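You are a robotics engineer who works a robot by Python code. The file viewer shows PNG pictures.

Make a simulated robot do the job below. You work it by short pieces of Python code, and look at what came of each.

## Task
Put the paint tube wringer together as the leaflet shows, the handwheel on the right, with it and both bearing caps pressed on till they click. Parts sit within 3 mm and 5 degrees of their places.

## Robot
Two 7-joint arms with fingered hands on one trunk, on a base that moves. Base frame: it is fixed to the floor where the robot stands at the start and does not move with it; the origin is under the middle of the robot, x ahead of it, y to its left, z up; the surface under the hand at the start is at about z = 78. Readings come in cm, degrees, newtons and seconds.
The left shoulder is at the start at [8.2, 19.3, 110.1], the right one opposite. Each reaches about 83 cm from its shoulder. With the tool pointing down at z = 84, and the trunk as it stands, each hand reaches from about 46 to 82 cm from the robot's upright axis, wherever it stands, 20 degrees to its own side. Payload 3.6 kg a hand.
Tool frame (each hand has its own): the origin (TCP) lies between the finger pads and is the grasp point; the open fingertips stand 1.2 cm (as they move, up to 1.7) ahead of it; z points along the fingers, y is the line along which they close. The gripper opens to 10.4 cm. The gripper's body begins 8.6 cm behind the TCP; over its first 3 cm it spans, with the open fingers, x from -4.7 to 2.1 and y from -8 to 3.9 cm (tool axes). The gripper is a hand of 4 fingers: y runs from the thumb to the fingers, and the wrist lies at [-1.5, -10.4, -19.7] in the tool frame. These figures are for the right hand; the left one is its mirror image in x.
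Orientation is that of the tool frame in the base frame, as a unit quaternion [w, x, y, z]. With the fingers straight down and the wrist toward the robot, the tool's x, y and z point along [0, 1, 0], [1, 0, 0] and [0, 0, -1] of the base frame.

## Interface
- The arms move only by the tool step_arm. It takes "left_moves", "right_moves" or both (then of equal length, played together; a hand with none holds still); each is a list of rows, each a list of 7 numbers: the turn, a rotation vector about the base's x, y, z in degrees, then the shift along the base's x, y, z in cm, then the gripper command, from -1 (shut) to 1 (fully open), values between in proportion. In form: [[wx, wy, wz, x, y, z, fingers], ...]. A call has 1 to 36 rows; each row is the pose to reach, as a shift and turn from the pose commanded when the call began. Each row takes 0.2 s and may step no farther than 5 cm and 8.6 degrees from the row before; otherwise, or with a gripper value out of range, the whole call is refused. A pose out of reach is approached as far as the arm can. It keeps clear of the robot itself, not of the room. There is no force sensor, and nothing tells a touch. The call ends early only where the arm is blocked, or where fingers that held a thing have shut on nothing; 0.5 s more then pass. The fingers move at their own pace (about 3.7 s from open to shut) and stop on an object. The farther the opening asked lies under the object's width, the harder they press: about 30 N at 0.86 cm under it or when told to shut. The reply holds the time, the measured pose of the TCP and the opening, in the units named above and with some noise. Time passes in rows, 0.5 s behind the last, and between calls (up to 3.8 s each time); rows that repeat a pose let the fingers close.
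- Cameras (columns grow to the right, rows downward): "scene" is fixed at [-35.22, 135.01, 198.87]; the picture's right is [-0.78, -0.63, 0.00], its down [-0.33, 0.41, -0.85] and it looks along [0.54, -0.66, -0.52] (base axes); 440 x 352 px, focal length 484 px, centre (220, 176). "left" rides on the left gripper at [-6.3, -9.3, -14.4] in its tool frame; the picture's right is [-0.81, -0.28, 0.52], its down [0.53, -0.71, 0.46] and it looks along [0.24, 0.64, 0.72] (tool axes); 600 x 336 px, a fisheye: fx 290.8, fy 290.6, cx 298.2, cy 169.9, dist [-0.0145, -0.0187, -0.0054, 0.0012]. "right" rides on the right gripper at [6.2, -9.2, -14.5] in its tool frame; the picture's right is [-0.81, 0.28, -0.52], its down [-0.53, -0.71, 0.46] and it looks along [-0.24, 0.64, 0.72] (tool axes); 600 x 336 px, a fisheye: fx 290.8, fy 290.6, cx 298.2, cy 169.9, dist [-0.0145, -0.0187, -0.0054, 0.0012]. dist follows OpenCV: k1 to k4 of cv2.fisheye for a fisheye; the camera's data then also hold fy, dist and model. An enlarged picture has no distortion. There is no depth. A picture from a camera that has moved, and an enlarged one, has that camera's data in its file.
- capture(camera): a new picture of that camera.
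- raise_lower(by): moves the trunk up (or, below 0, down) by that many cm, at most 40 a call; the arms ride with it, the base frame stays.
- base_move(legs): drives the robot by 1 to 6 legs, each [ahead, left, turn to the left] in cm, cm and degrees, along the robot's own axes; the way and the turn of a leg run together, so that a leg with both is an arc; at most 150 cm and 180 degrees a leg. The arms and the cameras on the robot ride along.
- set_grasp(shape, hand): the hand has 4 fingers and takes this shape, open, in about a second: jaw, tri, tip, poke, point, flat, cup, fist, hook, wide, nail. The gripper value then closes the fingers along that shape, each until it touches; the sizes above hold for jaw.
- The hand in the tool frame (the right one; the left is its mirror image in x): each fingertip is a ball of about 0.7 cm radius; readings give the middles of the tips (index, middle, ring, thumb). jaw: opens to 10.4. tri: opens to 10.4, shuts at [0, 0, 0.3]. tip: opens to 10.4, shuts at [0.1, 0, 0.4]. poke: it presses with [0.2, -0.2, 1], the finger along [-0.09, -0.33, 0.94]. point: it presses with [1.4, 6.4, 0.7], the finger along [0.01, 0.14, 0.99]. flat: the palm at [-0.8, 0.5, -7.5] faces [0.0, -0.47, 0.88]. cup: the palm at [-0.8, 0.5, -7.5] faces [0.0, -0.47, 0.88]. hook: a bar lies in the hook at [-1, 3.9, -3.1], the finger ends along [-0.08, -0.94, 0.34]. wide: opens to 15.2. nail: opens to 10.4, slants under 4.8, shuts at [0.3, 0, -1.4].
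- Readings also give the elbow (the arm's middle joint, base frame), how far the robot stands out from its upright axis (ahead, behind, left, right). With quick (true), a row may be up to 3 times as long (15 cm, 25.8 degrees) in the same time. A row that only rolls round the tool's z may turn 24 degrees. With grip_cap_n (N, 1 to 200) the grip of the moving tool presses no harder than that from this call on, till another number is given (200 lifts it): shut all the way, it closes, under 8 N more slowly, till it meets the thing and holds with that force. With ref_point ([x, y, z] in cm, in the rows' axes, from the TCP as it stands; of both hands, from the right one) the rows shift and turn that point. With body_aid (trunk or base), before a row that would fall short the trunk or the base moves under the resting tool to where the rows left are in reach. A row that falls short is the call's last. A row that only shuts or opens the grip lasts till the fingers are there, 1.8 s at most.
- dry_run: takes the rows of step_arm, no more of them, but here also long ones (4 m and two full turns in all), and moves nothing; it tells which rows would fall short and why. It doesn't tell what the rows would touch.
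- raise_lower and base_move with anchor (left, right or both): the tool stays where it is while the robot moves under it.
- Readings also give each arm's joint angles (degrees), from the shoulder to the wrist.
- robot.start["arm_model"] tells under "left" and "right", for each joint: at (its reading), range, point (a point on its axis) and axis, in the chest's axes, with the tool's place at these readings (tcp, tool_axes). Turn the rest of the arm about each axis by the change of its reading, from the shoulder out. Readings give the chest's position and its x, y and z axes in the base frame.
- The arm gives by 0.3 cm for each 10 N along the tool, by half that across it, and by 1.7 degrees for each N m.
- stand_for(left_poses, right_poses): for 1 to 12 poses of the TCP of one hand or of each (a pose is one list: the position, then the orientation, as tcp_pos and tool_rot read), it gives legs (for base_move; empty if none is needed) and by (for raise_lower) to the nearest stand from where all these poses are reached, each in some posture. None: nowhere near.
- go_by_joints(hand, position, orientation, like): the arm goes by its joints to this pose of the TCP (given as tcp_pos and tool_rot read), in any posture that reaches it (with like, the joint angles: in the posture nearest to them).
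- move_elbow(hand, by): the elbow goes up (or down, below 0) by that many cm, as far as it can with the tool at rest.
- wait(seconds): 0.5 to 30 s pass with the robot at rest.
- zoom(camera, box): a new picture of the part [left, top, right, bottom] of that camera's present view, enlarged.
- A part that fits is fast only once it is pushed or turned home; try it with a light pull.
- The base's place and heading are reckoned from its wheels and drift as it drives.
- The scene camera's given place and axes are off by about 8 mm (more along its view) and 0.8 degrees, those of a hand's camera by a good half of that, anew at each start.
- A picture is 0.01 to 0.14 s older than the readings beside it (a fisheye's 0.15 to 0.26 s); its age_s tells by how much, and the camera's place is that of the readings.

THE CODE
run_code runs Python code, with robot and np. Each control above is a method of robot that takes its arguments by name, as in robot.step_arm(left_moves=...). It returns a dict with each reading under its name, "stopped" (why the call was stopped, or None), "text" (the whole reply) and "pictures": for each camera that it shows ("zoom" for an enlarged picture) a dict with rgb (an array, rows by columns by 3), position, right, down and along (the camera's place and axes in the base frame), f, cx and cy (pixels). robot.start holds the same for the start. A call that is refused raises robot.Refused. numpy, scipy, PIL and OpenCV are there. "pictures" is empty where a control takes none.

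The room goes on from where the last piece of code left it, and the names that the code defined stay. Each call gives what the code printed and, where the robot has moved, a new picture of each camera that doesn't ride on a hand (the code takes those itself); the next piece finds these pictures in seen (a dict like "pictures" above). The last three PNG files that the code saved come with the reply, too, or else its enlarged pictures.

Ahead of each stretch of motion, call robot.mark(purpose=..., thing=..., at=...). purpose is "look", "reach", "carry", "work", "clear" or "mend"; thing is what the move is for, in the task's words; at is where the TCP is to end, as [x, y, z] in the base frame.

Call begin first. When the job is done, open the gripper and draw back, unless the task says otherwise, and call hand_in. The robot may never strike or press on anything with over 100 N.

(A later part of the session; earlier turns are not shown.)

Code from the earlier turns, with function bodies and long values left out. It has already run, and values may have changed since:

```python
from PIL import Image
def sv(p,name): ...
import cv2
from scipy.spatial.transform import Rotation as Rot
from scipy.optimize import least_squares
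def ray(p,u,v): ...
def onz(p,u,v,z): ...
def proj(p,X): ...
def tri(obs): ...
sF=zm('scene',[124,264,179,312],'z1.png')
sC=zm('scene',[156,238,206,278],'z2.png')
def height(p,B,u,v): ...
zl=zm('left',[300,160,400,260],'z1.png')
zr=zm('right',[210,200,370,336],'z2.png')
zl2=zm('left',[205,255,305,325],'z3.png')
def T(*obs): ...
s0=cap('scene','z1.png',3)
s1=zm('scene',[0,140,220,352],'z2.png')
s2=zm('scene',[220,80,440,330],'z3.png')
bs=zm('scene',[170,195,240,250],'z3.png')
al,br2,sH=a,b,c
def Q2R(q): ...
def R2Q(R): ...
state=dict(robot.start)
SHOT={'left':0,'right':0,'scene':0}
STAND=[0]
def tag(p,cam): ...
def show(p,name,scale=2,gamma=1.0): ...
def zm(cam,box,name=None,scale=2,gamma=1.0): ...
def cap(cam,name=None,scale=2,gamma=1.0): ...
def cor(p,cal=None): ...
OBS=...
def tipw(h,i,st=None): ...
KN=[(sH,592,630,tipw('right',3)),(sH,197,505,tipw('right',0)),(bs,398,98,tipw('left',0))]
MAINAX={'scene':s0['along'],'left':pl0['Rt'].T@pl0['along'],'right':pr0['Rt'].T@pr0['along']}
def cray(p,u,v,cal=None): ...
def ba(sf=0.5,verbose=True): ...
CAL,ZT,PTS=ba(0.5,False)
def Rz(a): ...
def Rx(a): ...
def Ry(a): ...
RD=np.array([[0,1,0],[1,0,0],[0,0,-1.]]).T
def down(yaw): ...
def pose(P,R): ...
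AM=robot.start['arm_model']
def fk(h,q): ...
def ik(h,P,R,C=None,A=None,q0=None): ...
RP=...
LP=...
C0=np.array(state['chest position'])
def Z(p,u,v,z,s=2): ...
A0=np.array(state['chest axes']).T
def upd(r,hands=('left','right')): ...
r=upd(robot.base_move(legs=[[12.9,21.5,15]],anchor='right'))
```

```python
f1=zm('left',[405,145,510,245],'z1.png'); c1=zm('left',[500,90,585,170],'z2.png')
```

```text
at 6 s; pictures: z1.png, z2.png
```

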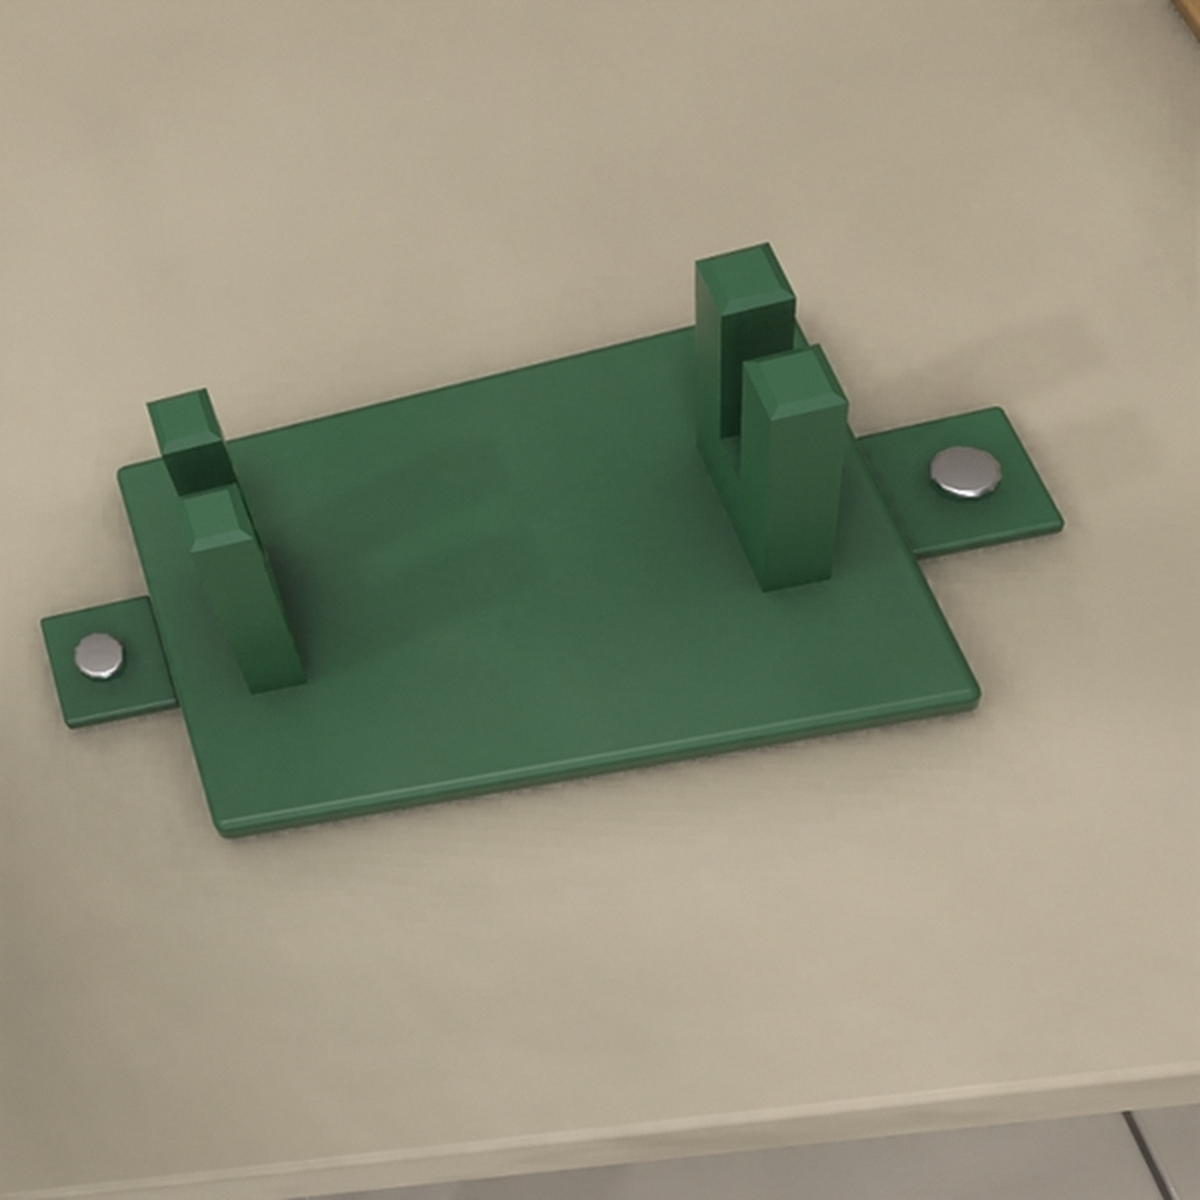

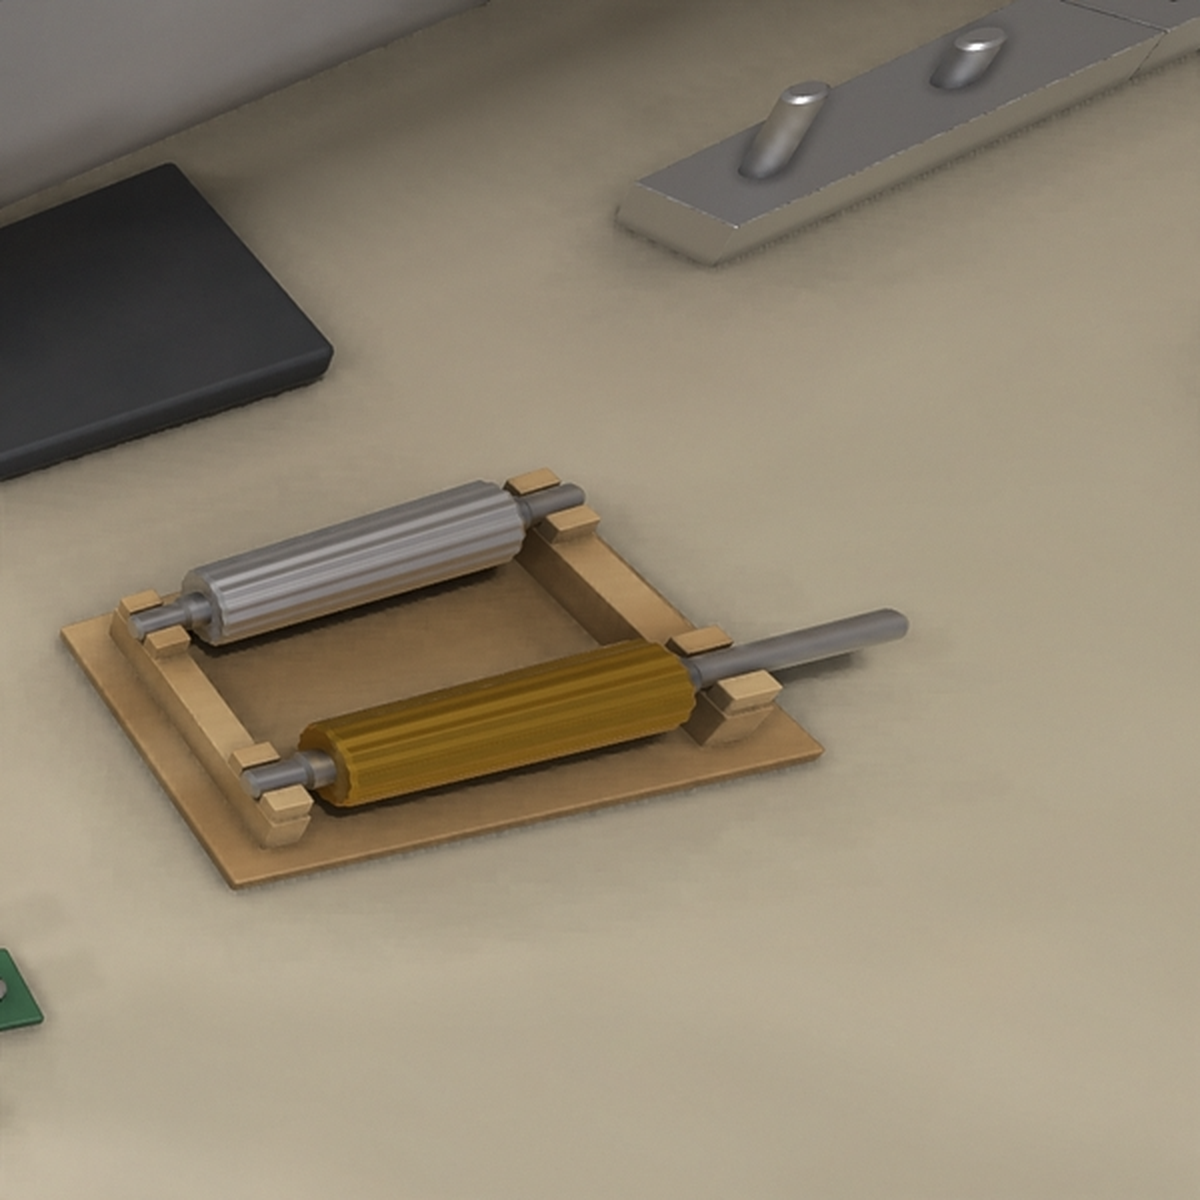

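```python
# frame features: (post +1 left/-1 right, u code, v side, level)
FO=[]
def fo(p,post,lst):
    for uc,vs,lv,u,v in lst: FO.append((p,(post,uc,vs,lv),u,v))
fo(f1,-1,[(-2,1,'H',771,418),(-2,-1,'H',848,404),(-1,1,'H',743,362),(-1,-1,'H',820,344),(1,1,'H',722,316),(1,-1,'H',795,298),(2,1,'H',696,262),(2,-1,'H',768,242),(-2,1,'hb',763,591),(-2,-1,'hb',830,578),(1,1,'hs',721,438)])
fo(f1,1,[(-2,1,'H',191,552),(-2,-1,'H',256,539),(1,1,'H',163,456),(1,-1,'H',224,440),(2,1,'H',147,403),(2,-1,'H',206,388),(-2,1,'hb',251,694),(-2,-1,'hb',306,683)])
fo(sF,1,[(-2,1,'H',303,345),(1,1,'H',247,304),(2,1,'H',217,282),(1,-1,'H',281,281),(-1,1,'H',271,323),(-2,-1,'H',335,323),(2,1,'hb',243,501),(-2,1,'hb',325,563),(-2,-1,'hb',357,543)])
fo(sF,-1,[(-2,1,'H',586,156),(-1,1,'H',555,135),(-2,-1,'H',617,136),(1,1,'H',531,117),(2,1,'H',500,96),(1,-1,'H',563,97),(2,1,'hb',521,314),(-2,1,'hb',602,373),(-2,-1,'hb',633,352)])
fo(zl2,1,[(-2,1,'H',289,575),(-2,-1,'H',339,553),(-1,-1,'H',336,484),(-1,1,'H',287,506),(1,1,'H',284,452),(1,-1,'H',332,431),(2,-1,'H',328,364),(2,1,'H',281,386),(-2,1,'hb',573,630),(-2,-1,'hb',618,608),(1,1,'hs',471,497),(1,-1,'hs',516,475)])
OBS['T_cr1'].append((c1,236,890)); OBS['T_cr2'].append((c1,819,757)); OBS['pin'].append((c1,806,91)); OBS['T_cr3']=[(sC,66,398),(c1,62,641)]
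OBS['screwL']=[(sF,197,597),(f1,98,654)]; OBS['screwR']=[(sF,672,272),(f1,966,469)]
OBS['gshL']=[(sC,150,338),(c1,137,626)]; OBS['bshL']=[(sC,343,471),(c1,251,783)]
OBS['peg1']=[(c1,728,700),(zl,803,633),(sC,672,292)]; OBS['peg2']=[(c1,273,812),(zl,294,881),(sC,382,485)]; OBS['peg3']=[(c1,546,468),(zl,642,185),(sC,436,111)]; OBS['peg4']=[(c1,121,597),(zl,152,448),(sC,118,310)]
del OBS['T_fr']
FK=['x','y','yaw','S','t','w','s','H','hb','hs']; FM=dict(x=59.5,y=53,yaw=-4,S=8,t=.9,w=2.8,s=.8,H=7.3,hb=.8,hs=3)
def floc(k,m):
    post,uc,vs,lv=k; return np.array([np.sign(uc)*(m['w'] if abs(uc)==2 else m['s'])/2,post*m['S']/2+vs*m['t']/2,m[lv]])
def fw(P,m=None,zt=None):
    m=m or FM; zt=ZT if zt is None else zt
    return np.array(P)@Rz(m['yaw']).T+[m['x'],m['y'],zt]
ST0=np.zeros(3); SH={}
def prep(p,u,v):
    o,d=ray(p,u,v); d=p['Rt'].T@d; a=MAINAX[p['cam']]; a=a/np.linalg.norm(a); ax=np.cross(a,d); s=np.linalg.norm(ax); th=np.arctan2(s,a@d)
    return o,d,np.cross(ax/max(s,1e-9)*th,d)/100
def cr2(p,pre,cal,st0,sh):
    o,d,dd=pre; c=cal[p['cam']]; Rt=p['Rt']; d=d+dd*c[6]; d=Rt@(d+np.cross(np.radians(c[:3]),d)); o=o+Rt@c[3:6]
    e=sh.get(p['shot'])
    if e is not None:
        w=np.radians(e[:3]); d=d+np.cross(w,d); o=o+e[3:]+np.cross(w,o-np.array(p['st'][p['cam']+'_tcp_pos']))
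    if p['cam']!='scene' and p['stand']==0:
        w=np.array([0,0,np.radians(st0[2])]); o=o+np.cross(w,o)+[st0[0],st0[1],0]; d=d+np.cross(w,d)
    return o,d/np.linalg.norm(d)
def cray(p,u,v): return cr2(p,prep(p,u,v),CAL,ST0,SH)
def T(*obs):
    A=np.zeros((3,3));b=np.zeros(3);rs=[]
    for p,u,v in obs:
        o,d=cray(p,u/2,v/2); M=np.eye(3)-np.outer(d,d); A+=M; b+=M@o; rs.append((o,M))
    X=np.linalg.solve(A,b); return X,[round(float(np.linalg.norm(M@(X-o))),2) for o,M in rs]
def ba(verbose=False,sf=0.5,sp=0.35,sr=0.1,stt=0.04):
    global CAL,ZT,PTS,FM,ST0,SH,COV
    names=list(OBS); X0=np.array([T(*OBS[n])[0] for n in names])
    L=[(p,prep(p,u/2,v/2),('p',i)) for i,n in enumerate(names) for p,u,v in OBS[n]]+[(p,prep(p,u/2,v/2),('f',k)) for p,k,u,v in FO]+[(p,prep(p,u/2,v/2),('k',P)) for p,u,v,P in KN]
    shots=sorted({p['shot'] for p,_,_ in L if p['cam']!='scene'}); ns=len(shots); A=np.array([s0['right'],s0['down'],s0['along']])
    def un(x): return {'scene':x[:7],'left':x[7:14],'right':x[14:21]},x[21],x[22:25],dict(zip(FK,x[25:35])),dict(zip(shots,x[35:35+6*ns].reshape(-1,6))),x[35+6*ns:].reshape(-1,3)
    O=np.array([l[1][0] for l in L]);D=np.array([l[1][1] for l in L]);DD=np.array([l[1][2] for l in L]);RT=np.array([l[0]['Rt'] for l in L])
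    ci=np.array([['scene','left','right'].index(l[0]['cam']) for l in L]); si=np.array([shots.index(l[0]['shot']) if l[0]['cam']!='scene' else ns for l in L])
    TP=np.array([l[0]['st'][l[0]['cam']+'_tcp_pos'] if l[0]['cam']!='scene' else [0,0,0] for l in L]); z0=np.array([l[0]['cam']!='scene' and l[0]['stand']==0 for l in L])[:,None]
    isT=np.array([n.startswith('T_') for n in names]); kind=np.array([l[2][0] for l in L]); pi=np.array([l[2][1] for l in L if l[2][0]=='p']); fks=[l[2][1] for l in L if l[2][0]=='f']; KP=np.array([l[2][1] for l in L if l[2][0]=='k'])
    def f(x,pr=False):
        cal,zt,st0,m,sh,X=un(x); c=x[:21].reshape(3,7)[ci]; e=np.vstack([x[35:35+6*ns].reshape(-1,6),np.zeros(6)])[si]
        d=D+DD*c[:,6:7]; d=np.einsum('nij,nj->ni',RT,d+np.cross(np.radians(c[:,:3]),d)); o=O+np.einsum('nij,nj->ni',RT,c[:,3:6])
        w=np.radians(e[:,:3]); d=d+np.cross(w,d); o=o+e[:,3:]+np.cross(w,o-TP)
        w=np.array([0,0,np.radians(st0[2])]); o=o+z0*(np.cross(w,o)+[st0[0],st0[1],0]); d=d+z0*np.cross(w,d)
        P=np.vstack([X[pi],fw([floc(k,m) for k in fks],m,zt),KP]); E=np.cross(d,P-o)
        sg=np.where(kind=='k',0.25,np.where(ci==0,0.04,0.01+0.0004*np.linalg.norm(P-O,axis=1)))
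        if pr:
            for l,ee,s_ in zip(L,np.linalg.norm(E,axis=1),sg):
                if ee>2*s_: print('res',l[0]['shot'],names[l[2][1]] if l[2][0]=='p' else l[2][1],round(ee,2))
        cs=cal['scene']; pri=np.array([.3]*3+[sp]*3+[sf])
        return np.r_[(E/sg[:,None]).ravel(),(X[isT,2]-zt)/0.05,cs[:3]/.5,A@cs[3:6]/np.array([.6,.6,3]),cs[6]/1.5,cal['left']/pri,cal['right']/pri,(zt-78)/1.5,st0/np.array([.4,.4,.3]),(x[35:35+6*ns].reshape(-1,6)/np.array([sr]*3+[stt]*3)).ravel()]
    s=least_squares(f,np.r_[CAL['scene'],CAL['left'],CAL['right'],ZT,ST0,[FM[k] for k in FK],np.zeros(6*ns),X0.ravel()]); f(s.x,True)
    CAL,ZT,ST0,FM,SH,X=un(s.x); PTS=dict(zip(names,X)); sd=np.sqrt(np.diag(np.linalg.inv(s.jac.T@s.jac)))
    print('cost',round(s.cost,1),len(s.fun),CAL,'ZT',round(ZT,2),'st0',ST0,{k:round(float(v),2) for k,v in FM.items()}); print('sd left',sd[7:14],'right',sd[14:21],'zt',sd[21].round(2),'frame',sd[25:28])
    if verbose:
        for n in names: print(n,PTS[n])
        print(SH)
ba(True)
```

```text
res ('left', 0) c2 0.06
res ('scene', 0) peg1 0.09
res ('left', 1) peg2 0.06
res ('scene', 0) peg2 0.09
res ('scene', 0) [ 54.62  31.96 108.3 ] 1.24
cost 64.1 412 {'scene': array([-0.55, -0.15,  0.49,  1.88, -3.78, -1.68, -1.26]), 'left': array([-0.41, -0.48,  0.22, -0.65,  0.42,  0.35, -0.13]), 'right': array([ 0.  , -0.18, -0.23,  0.02, -0.68, -0.65,  0.28])} ZT 79.58 st0 [0.32 0.63 0.03] {'x': 59.74, 'y': 53.47, 'yaw': -3.34, 'S': 8.12, 't': 0.96, 'w': 2.88, 's': 0.83, 'H': 7.19, 'hb': 0.61, 'hs': 2.89}
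sd left [0.13 0.11 0.17 0.25 0.19 0.18 0.24] right [0.2  0.22 0.19 0.26 0.22 0.19 0.31] zt 0.37 frame [0.25 0.24 0.17]
h1 [63.03 11.6  80.26]
h2 [59.29 12.56 80.26]
c1 [66.5  18.16 80.67]
c2 [62.99  4.14 80.59]
c3 [55.85  5.96 80.67]
c4 [59.35 19.98 80.67]
T_cr1 [60.37 40.31 79.58]
T_cr2 [59.76 29.82 79.62]
pt [58.55 58.08 86.8 ]
T_cap2a [ 61.58 -18.64  79.57]
T_cap2b [ 62.9  -17.82  79.56]
wh [ 63.11 -26.54  82.21]
red [ 51.19 -17.1   81.15]
T_cap1 [ 69.93 -30.77  79.58]
leaf [ 69.11   6.44 113.32]
sq [76.96 13.3  80.82]
pin [76.   21.26 83.1 ]
gsh [67.48 30.1  81.61]
T_cr3 [69.75 39.85 79.58]
screwL [60.16 60.43 80.05]
screwR [59.34 46.49 80.04]
gshL [68.09 39.   81.54]
bshL [62.35 39.31 81.42]
peg1 [60.85 31.26 81.57]
peg2 [61.29 39.39 81.66]
peg3 [68.48 30.14 81.74]
peg4 [69.08 38.93 81.72]
{('left', 0): array([ 0.02, -0.05, -0.  ,  0.01,  0.01, -0.01]), ('left', 1): array([-0.05, -0.01, -0.01, -0.  , -0.02,  0.  ]), ('right', 0): array([-0.01, -0.01,  0.03, -0.01,  0.  ,  0.01])}
at 6 s; pictures: none, as the robot has not moved
```

```python
CMD={h:(np.array(state[h+'_tcp_pos'],float),Q2R(state[h+'_tool_rot'])) for h in('left','right')}; GR={'left':1.0,'right':1.0}
def G(w): return float(np.clip(2*w/10.4-1,-1,1))
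def plan(h,wps,v=3.5,w=7.0,g=None,gfrac=(0,1),n=None,ease=True,rnd=3.0):
    P0,R0=CMD[h]; K=[np.zeros(6)]+[np.r_[Rot.from_matrix(R@R0.T).as_rotvec(degrees=True),np.array(P)-P0] for P,R in wps]
    pts=[K[0]]
    for i in range(1,len(K)-1):
        a,b,c=K[i-1],K[i],K[i+1]; fa=min(.5,rnd/max(np.linalg.norm((b-a)[3:]),1e-6)); fc=min(.5,rnd/max(np.linalg.norm((c-b)[3:]),1e-6)); s=b+(a-b)*fa; e=b+(c-b)*fc
        pts+=[(1-t)**2*s+2*t*(1-t)*b+t*t*e for t in np.linspace(0,1,12)]
    pts=np.array(pts+[K[-1]]); d=np.diff(pts,axis=0); c=np.r_[0,np.cumsum(np.maximum(np.linalg.norm(d[:,3:],axis=1)/v,np.linalg.norm(d[:,:3],axis=1)/w)+1e-9)]
    N=n or max(1,int(np.ceil(c[-1]+(2 if ease else 0))))
    sp=np.ones(N)
    if ease:
        for i in range(N): sp[i]=min(1,(i+1)/3,(N-i)/3)
    s=np.cumsum(sp)/sp.sum()*c[-1]; rows=np.stack([np.interp(s,c,pts[:,j]) for j in range(6)],1)
    g=GR[h] if g is None else g; t=(np.arange(N)+1)/N; gs=GR[h]+(g-GR[h])*np.clip((t-gfrac[0])/max(gfrac[1]-gfrac[0],1e-6),0,1)
    return np.c_[rows,gs]
def rep(h):
    P=np.array(state[h+'_tcp_pos']);R=Q2R(state[h+'_tool_rot'])
    print(h,'tcp',P,'dP',P-CMD[h][0],'dR',Rot.from_matrix(R@CMD[h][1].T).as_rotvec(degrees=True),'w',state[h+'_gripper_width'],'q',state[h+'_joint angles'],'elbow',state[h+'_elbow'],'t',state['clock'],'chest',state['chest position']); print('  tips',state[h+'_fingertips'])
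def run(rows,quiet=False,**kw):
    r=upd(robot.step_arm(**{h+'_moves':np.round(x,4).tolist() for h,x in rows.items()},**kw))
    for h,x in rows.items():
        P0,R0=CMD[h]; CMD[h]=(P0+x[-1,3:6],Rot.from_rotvec(x[-1,:3],degrees=True).as_matrix()@R0); GR[h]=float(x[-1,6])
        if not quiet: rep(h)
    if r.get('stopped'): print(r['text'])
    return r
def mv(h,wps,kw={},quiet=False,**k): return run({h:plan(h,wps,**k)},quiet,**kw)
def dry(h,wps,**k):
    x=plan(h,wps,**k); print(len(x),robot.dry_run(**{h+'_moves':x.tolist()})['text'])
GC=(PTS['gsh']+PTS['gshL'])/2; print(GC, np.degrees(np.arctan2(*(PTS['gsh']-PTS['gshL'])[[0,1]]*[1,-1])))
robot.mark(purpose='reach',thing='grey roller',at=GC.round(1).tolist())
r=upd(robot.set_grasp(shape='tri',hand='left')); rep('left')
w=[(GC+[-0.5,0,8.5],down(-3.5))]
dry('left',w,g=G(4.0))
mv('left',w,g=G(4.0))
pl2=cap('left','z1.png')
```

```text
[67.78 34.55 81.57] -3.9612599817947465
left tcp [ 48.68  66.48 108.56] dP [ 0.02  0.04 -0.01] dR [0. 0. 0.] w 10.2 q [95.9, 56.1, -13.9, 112.5, 66.2, -115.1, 29.2] elbow [23.11, 72.34, 104.47] t 6.5 chest [16.24, 24.17, 111.25]
  tips [[-0.79, 5.79, 0.28], [0.9, 5.83, 0.36], [2.57, -0.55, -5.21], [0.0, -6.03, 0.24]]
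14 every row is in reach
left fingertips at the last pose, as now bent (base frame): [[73.1, 33.5, 89.7], [73.3, 35.2, 89.6], [66.9, 37.2, 95.2], [61.4, 35.0, 89.8]]
left tcp [67.27 34.55 89.87] dP [-0.01 -0.   -0.2 ] dR [0.   0.16 0.26] w 3.76 q [99.0, 16.2, -59.7, 95.6, 40.2, -88.5, 44.8] elbow [38.7, 56.75, 99.1] t 9.8 chest [16.25, 24.17, 111.2]
  tips [[-0.85, 2.59, 0.38], [0.93, 2.7, 0.41], [2.48, -0.67, -5.67], [-0.03, -2.74, 0.31]]
at 10 s; pictures: scene, z1.png
```

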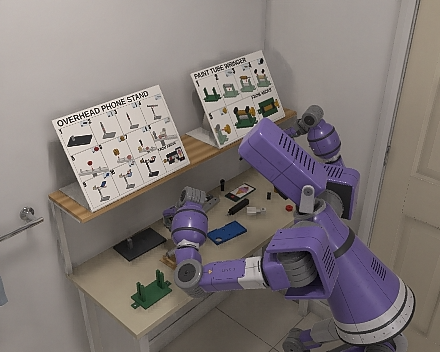

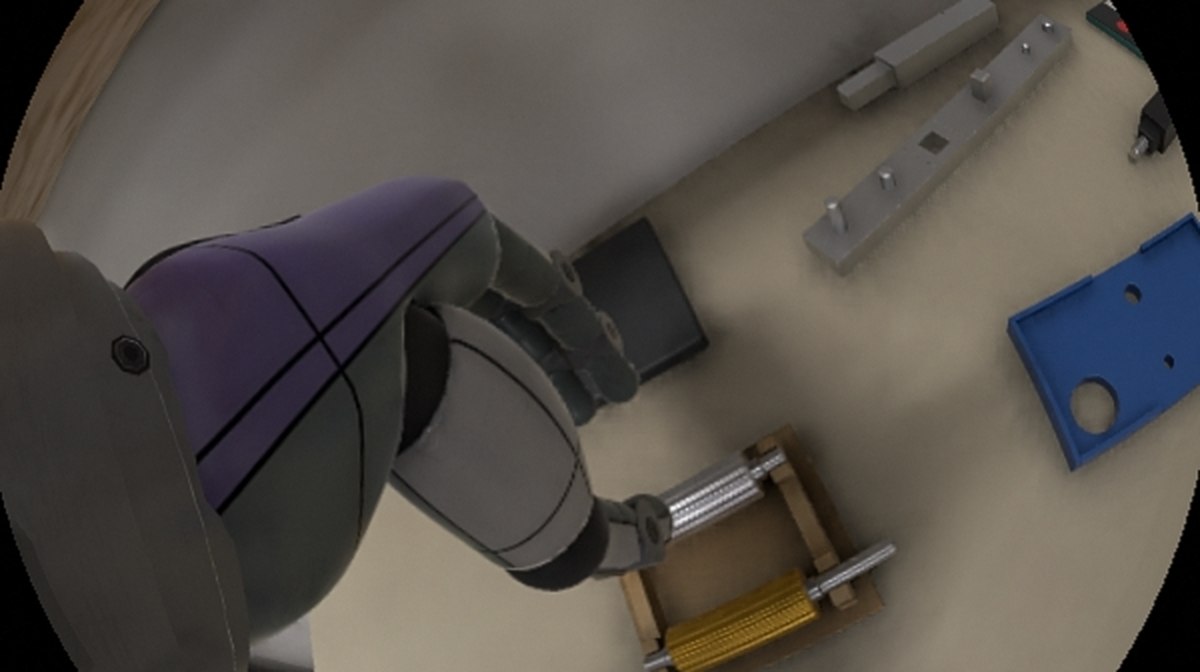

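```python
c2=zm('left',[310,200,455,336],'z1.png'); b2=zm('left',[400,50,600,240],'z2.png')
```

```text
at 10 s; pictures: z1.png, z2.png
```

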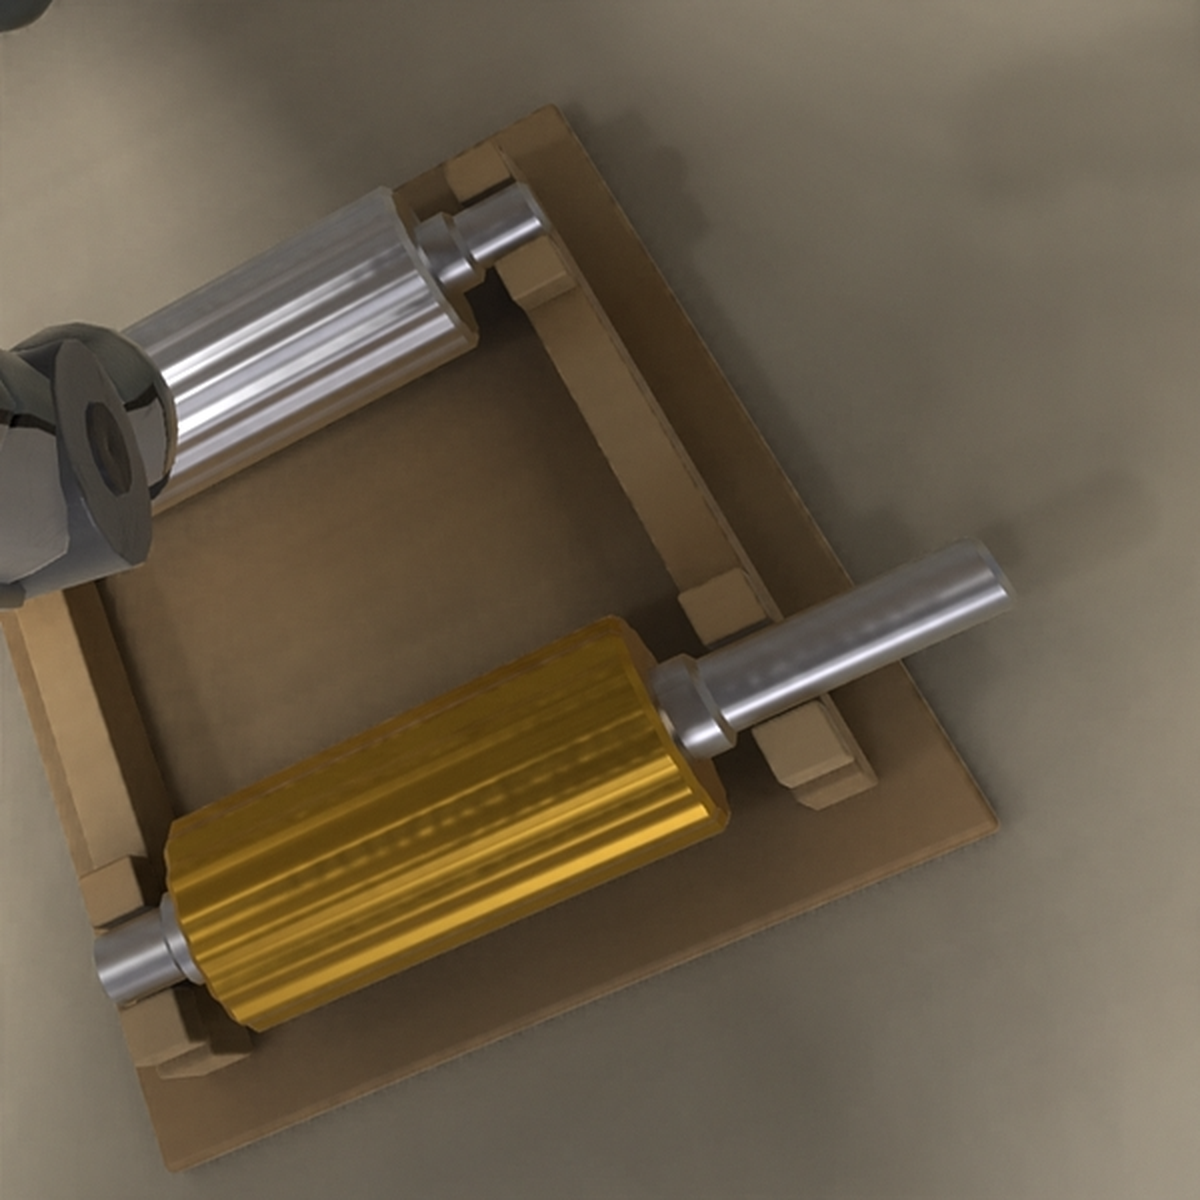

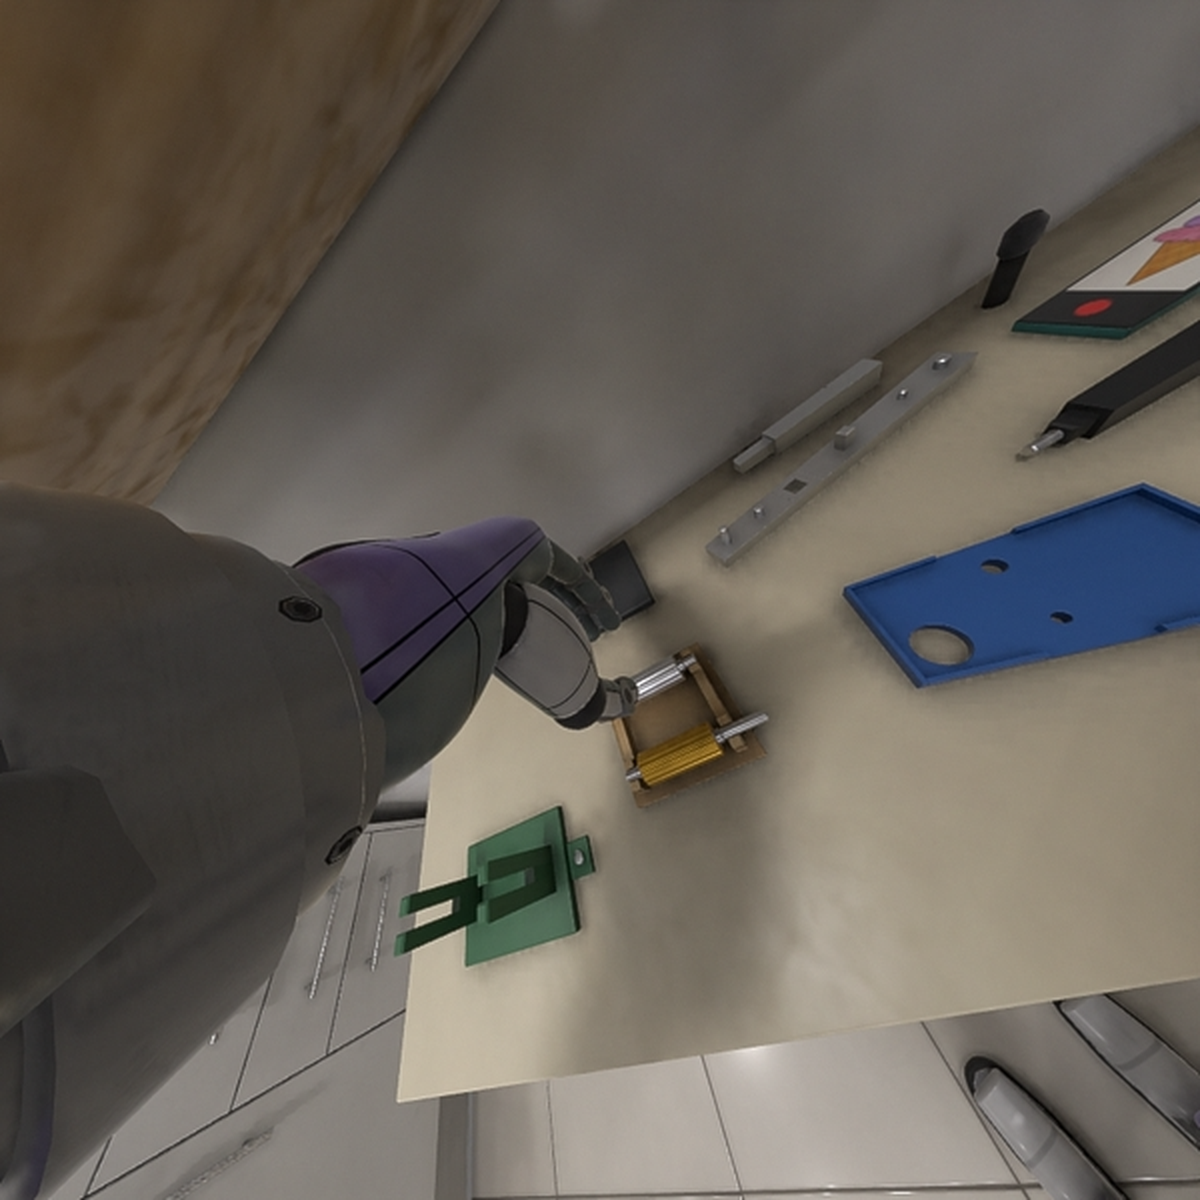

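```python
OBS['T_cr1'].append((c2,176,1172)); OBS['T_cr2'].append((c2,997,829)); OBS['peg1'].append((c2,783,781)); OBS['peg3'].append((c2,492,140)); OBS['peg2'].append((c2,137,1063))
OBS['crfar']=[(zl,712,169),(c2,552,103)]
OBS['h1'].append((b2,994.5,566)); OBS['h2'].append((b2,1061,617)); OBS['c1'].append((b2,845,588)); OBS['c2'].append((b2,1144,484)); OBS['sq'].append((b2,795,486)); OBS['screwR'].append((b2,578,857))
ba(True)
def cproj(p,X):
    X=np.atleast_2d(np.array(X,float)); uv=proj(p,X); c=uv.mean(0); Xc=X.mean(0)
    for _ in range(3):
        o,d=cray(p,*c); o0,d0=ray(p,*c); 
        e1=cray(p,c[0]+30,c[1])[1]; e2=cray(p,c[0],c[1]+30)[1]; g1=ray(p,c[0]+30,c[1])[1]; g2=ray(p,c[0],c[1]+30)[1]
        M=np.array([d0,g1,g2]).T@np.linalg.inv(np.array([d,e1,e2]).T); uv=proj(p,(X-o)@M.T+o0); c=proj(p,(Xc-o)@M.T+o0)[0]
    return uv
def overlay(p,lines,name,scale=2,gamma=1.0,col=(255,0,0)):
    a=cv2.resize((255*(p['rgb']/255.)**gamma).astype(np.uint8),None,fx=scale,fy=scale,interpolation=cv2.INTER_CUBIC)
    for L in lines: cv2.polylines(a,[np.round((cproj(p,L)*scale-.5)*16).astype(np.int32)],False,col,1,cv2.LINE_AA,4)
    Image.fromarray(a).save(name)
def circ(C,a,r,n=40):
    a=np.array(a)/np.linalg.norm(a); e=np.cross(a,[0.3,0.1,1]); e/=np.linalg.norm(e); f=np.cross(a,e); t=np.linspace(0,2*np.pi,n)[:,None]; return C+r*(np.cos(t)*e+np.sin(t)*f)
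def roller(C,a,long=4.5,rb=1.15,hl=2.9,hc=3.4):
    return [circ(C+a*s,a,r) for s,r in[(hl,rb),(-hl,rb),(hc,.52),(-hc,.52),(4.5,.36),(-long,.36)]]
GC=(PTS['gsh']+PTS['gshL'])/2; ga=PTS['gshL']-PTS['gsh']; print(GC,ga); ga/=np.linalg.norm(ga)
BC=PTS['bshL']-ga*4.5
overlay(c2,roller(GC,ga)+roller(BC,ga,7),'z1.png'); overlay(zl,roller(GC,ga)+roller(BC,ga,7),'z2.png')
```

```text
res ('left', 0) c2 0.07
res ('left', 1) peg1 0.07
res ('left', 1) peg2 0.06
res ('scene', 0) peg2 0.09
res ('scene', 0) [ 50.06 -17.07 103.71] 0.77
res ('scene', 0) [ 61.77 -16.41 103.53] 0.74
res ('scene', 0) [ 54.62  31.96 108.3 ] 1.67
cost 88.0 457 {'scene': array([-0.52, -0.  ,  0.53, -0.12, -1.01,  0.72, -1.11]), 'left': array([-0.31, -0.49,  0.19,  0.14,  0.58,  0.28, -0.34]), 'right': array([ 0.08, -0.2 , -0.3 , -0.26, -0.33, -0.58,  0.05])} ZT 78.14 st0 [ 0.02 -0.28 -0.01] {'x': 60.21, 'y': 54.16, 'yaw': -3.35, 'S': 8.37, 't': 0.98, 'w': 2.97, 's': 0.85, 'H': 7.46, 'hb': 0.66, 'hs': 3.01}
sd left [0.11 0.1  0.14 0.18 0.18 0.17 0.2 ] right [0.18 0.2  0.18 0.22 0.2  0.18 0.28] zt 0.19 frame [0.21 0.19 0.15]
h1 [63.61 11.01 78.85]
h2 [59.78 11.98 78.85]
c1 [67.14 17.76 79.28]
c2 [63.54  3.32 79.22]
c3 [56.2   5.19 79.31]
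c4 [59.81 19.63 79.28]
T_cr1 [60.88 40.6  78.15]
T_cr2 [60.25 29.78 78.18]
pt [58.99 58.91 85.63]
T_cap2a [ 62.13 -20.17  78.13]
T_cap2b [ 63.49 -19.33  78.11]
wh [ 63.73 -28.34  80.82]
red [ 51.42 -18.57  79.8 ]
T_cap1 [ 70.72 -32.63  78.14]
leaf [ 69.88   5.7  112.97]
sq [77.97 12.78 79.37]
pin [76.99 20.97 81.74]
gsh [68.21 30.08 80.2 ]
T_cr3 [70.53 40.12 78.13]
screwL [60.63 61.34 78.67]
screwR [59.79 46.95 78.61]
gshL [68.84 39.24 80.14]
bshL [62.91 39.56 80.05]
peg1 [61.33 31.3  80.27]
peg2 [61.81 39.65 80.31]
peg3 [69.25 30.1  80.35]
peg4 [69.85 39.18 80.35]
crfar [70.14 29.18 78.39]
{('left', 0): array([-0.  , -0.02,  0.  ,  0.  ,  0.  , -0.03]), ('left', 1): array([-0.04,  0.03, -0.06, -0.01, -0.03, -0.01]), ('left', 3): array([-0.03, -0.04,  0.04,  0.02,  0.03,  0.04]), ('right', 0): array([-0.01,  0.01,  0.04, -0.  , -0.  ,  0.01])}
[68.53 34.66 80.17] [ 0.63  9.16 -0.06]
at 10 s; pictures: z1.png, z2.png
```

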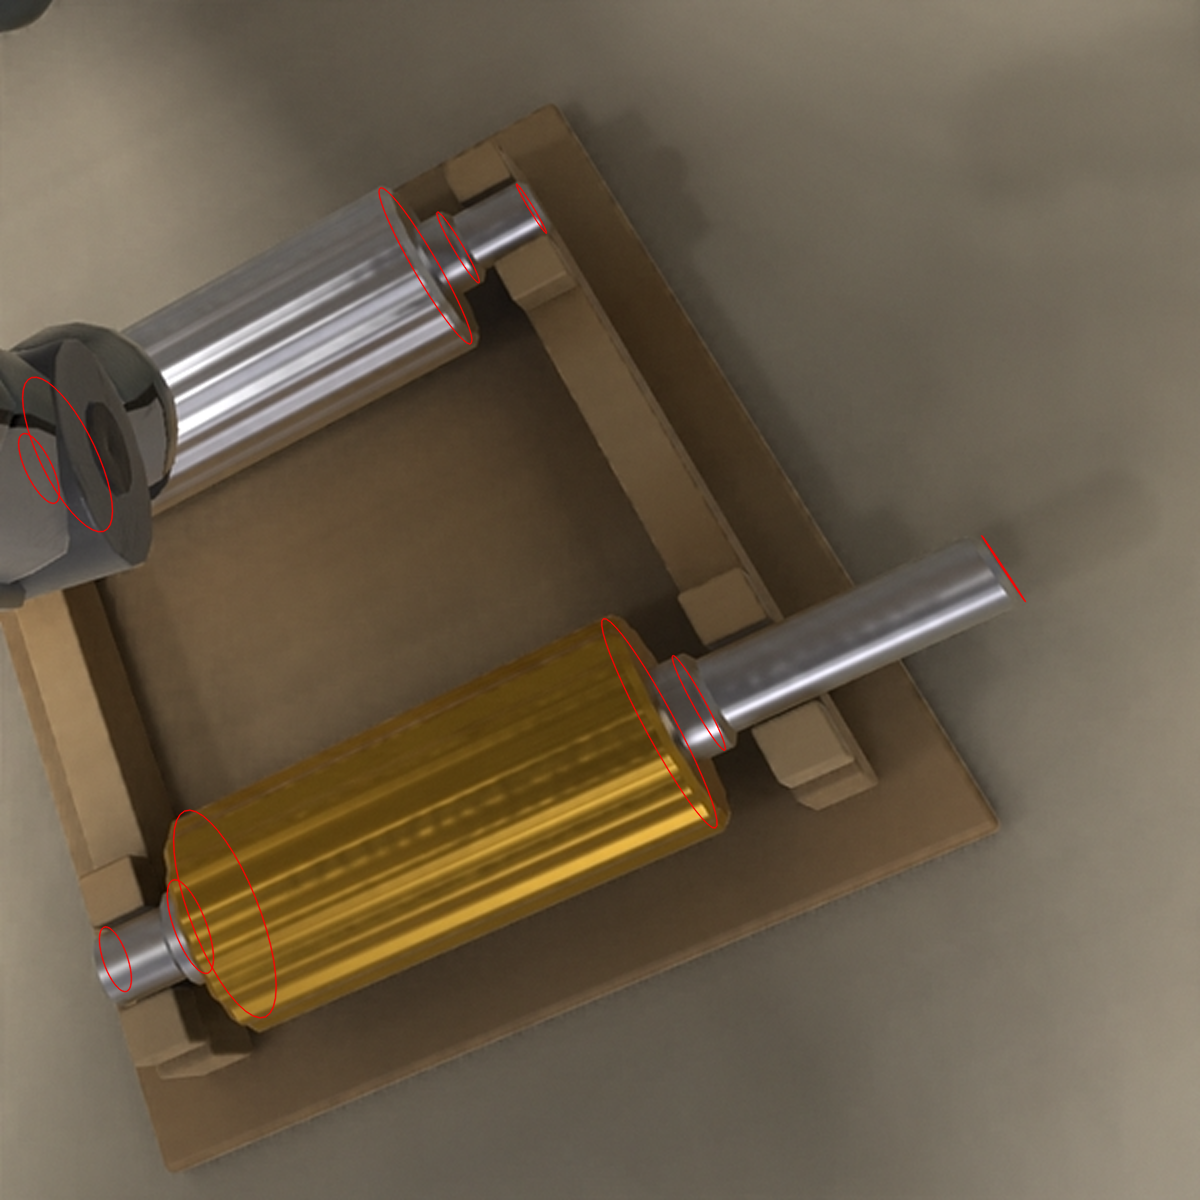

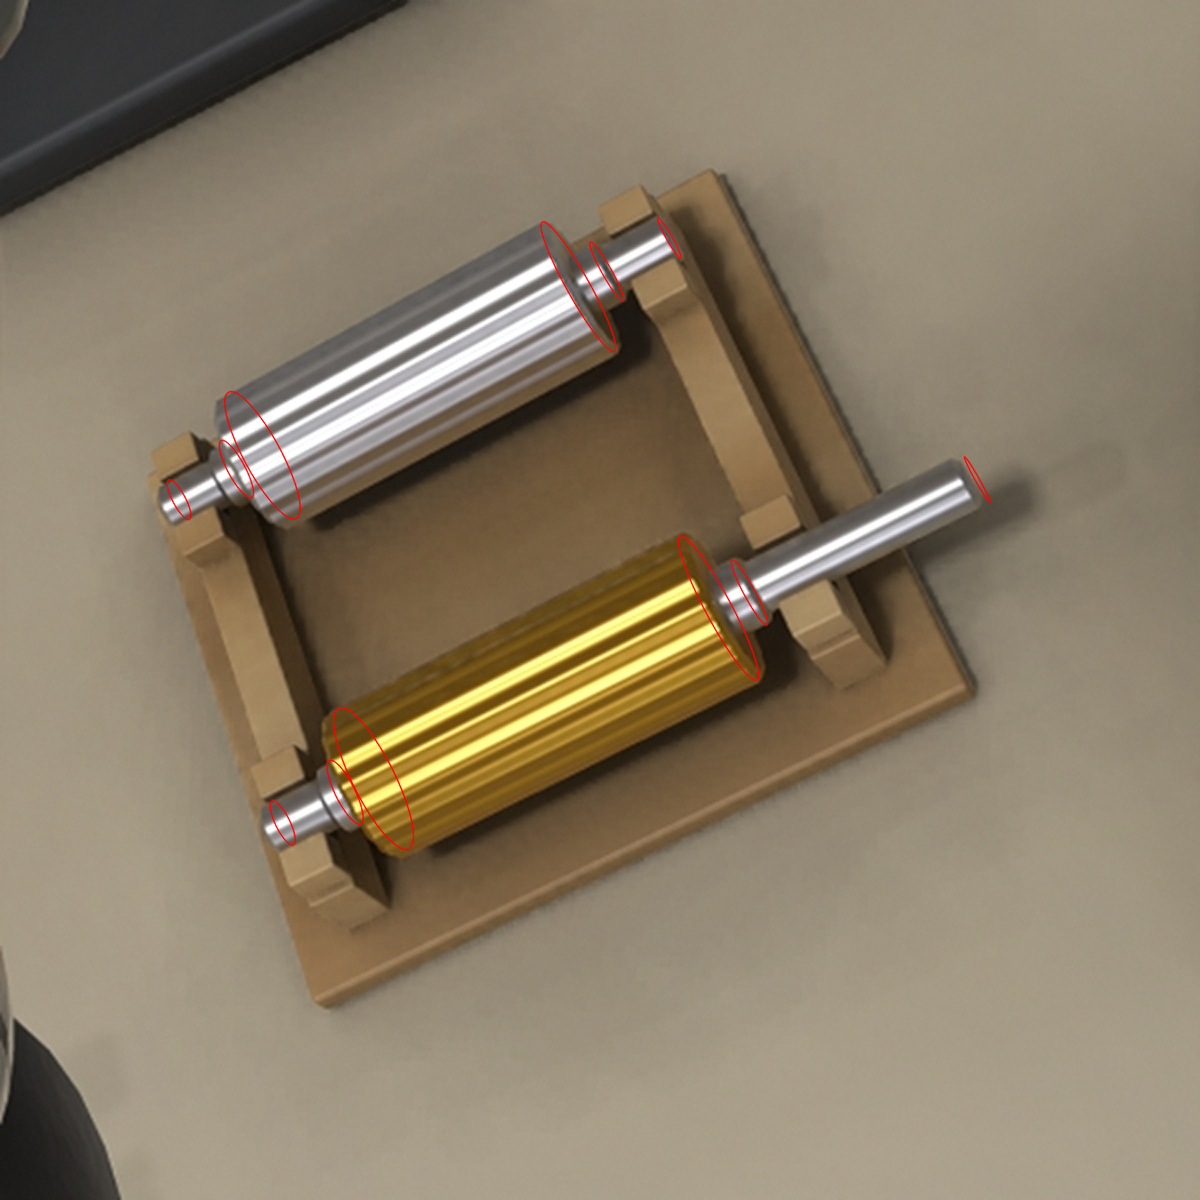

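```python
KN[2]=(bs,398,98,tipw('left',2,robot.start))
ba(True)
def roller(C,a,long=4.62,rb=1.2,hl=3.0,hc=3.55):
    return [circ(C+a*s,a,r) for s,r in[(hl,rb),(-hl,rb),(hc,.55),(-hc,.55),(4.62,.375),(-long,.375)]]
GC=(PTS['gsh']+PTS['gshL'])/2; ga=PTS['gshL']-PTS['gsh']; print(GC,ga); ga[2]=0; ga/=np.linalg.norm(ga)
BC=PTS['bshL']-ga*4.5
tips=[circ(tipw('left',i),tipw('left',i)-pl2['position'],.7) for i in(0,1,3)]
t2=zm('left',[260,150,400,300])
overlay(c2,roller(GC,ga)+roller(BC,ga,6.9),'z1.png'); overlay(t2,roller(GC,ga)+tips,'z2.png',gamma=.7); overlay(c1,roller(GC,ga)+roller(BC,ga,6.9),'z3.png')
```

```text
res ('left', 0) c2 0.07
res ('left', 1) peg1 0.07
res ('scene', 0) peg1 0.08
res ('left', 1) peg2 0.06
res ('scene', 0) peg2 0.09
cost 58.2 457 {'scene': array([-0.59, -0.08,  0.54,  0.33, -0.51,  0.08, -0.36]), 'left': array([-0.43, -0.45,  0.12,  0.74,  1.02,  0.54, -0.17]), 'right': array([-0.03, -0.18, -0.32,  0.03,  0.11, -0.39,  0.06])} ZT 77.7 st0 [-0.09 -0.32 -0.01] {'x': 60.67, 'y': 54.92, 'yaw': -3.29, 'S': 8.42, 't': 0.99, 'w': 2.99, 's': 0.86, 'H': 7.5, 'hb': 0.67, 'hs': 3.04}
sd left [0.11 0.1  0.14 0.18 0.18 0.17 0.2 ] right [0.18 0.2  0.18 0.22 0.2  0.18 0.28] zt 0.19 frame [0.21 0.19 0.15]
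h1 [64.14 11.45 78.4 ]
h2 [60.28 12.44 78.4 ]
c1 [67.69 18.26 78.84]
c2 [64.07  3.7  78.78]
c3 [56.68  5.59 78.84]
c4 [60.31 20.14 78.82]
T_cr1 [61.36 41.27 77.7 ]
T_cr2 [60.75 30.37 77.72]
pt [59.43 59.69 85.24]
T_cap2a [ 62.64 -19.95  77.7 ]
T_cap2b [ 64.01 -19.11  77.68]
wh [ 64.23 -28.16  80.46]
red [ 51.85 -18.34  79.38]
T_cap1 [ 71.33 -32.58  77.7 ]
leaf [ 70.42   6.12 112.77]
sq [78.61 13.25 78.95]
pin [77.62 21.51 81.32]
gsh [68.76 30.68 79.77]
T_cr3 [71.09 40.8  77.69]
screwL [61.08 62.15 78.24]
screwR [60.25 47.67 78.19]
gshL [69.39 39.9  79.71]
bshL [63.41 40.22 79.62]
peg1 [61.82 31.9  79.83]
peg2 [62.3  40.31 79.88]
peg3 [69.81 30.7  79.91]
peg4 [70.4  39.84 79.92]
crfar [70.73 29.78 77.91]
{('left', 0): array([-0.04, -0.  , -0.03, -0.  , -0.  , -0.02]), ('left', 1): array([-0.02, -0.  , -0.02,  0.01, -0.  , -0.  ]), ('left', 3): array([-0.  , -0.04,  0.03,  0.01,  0.02,  0.01]), ('right', 0): array([-0.02,  0.  ,  0.04,  0.  ,  0.  ,  0.01])}
[69.08 35.29 79.74] [ 0.63  9.22 -0.06]
at 10 s; pictures: z1.png, z2.png, z3.png
```

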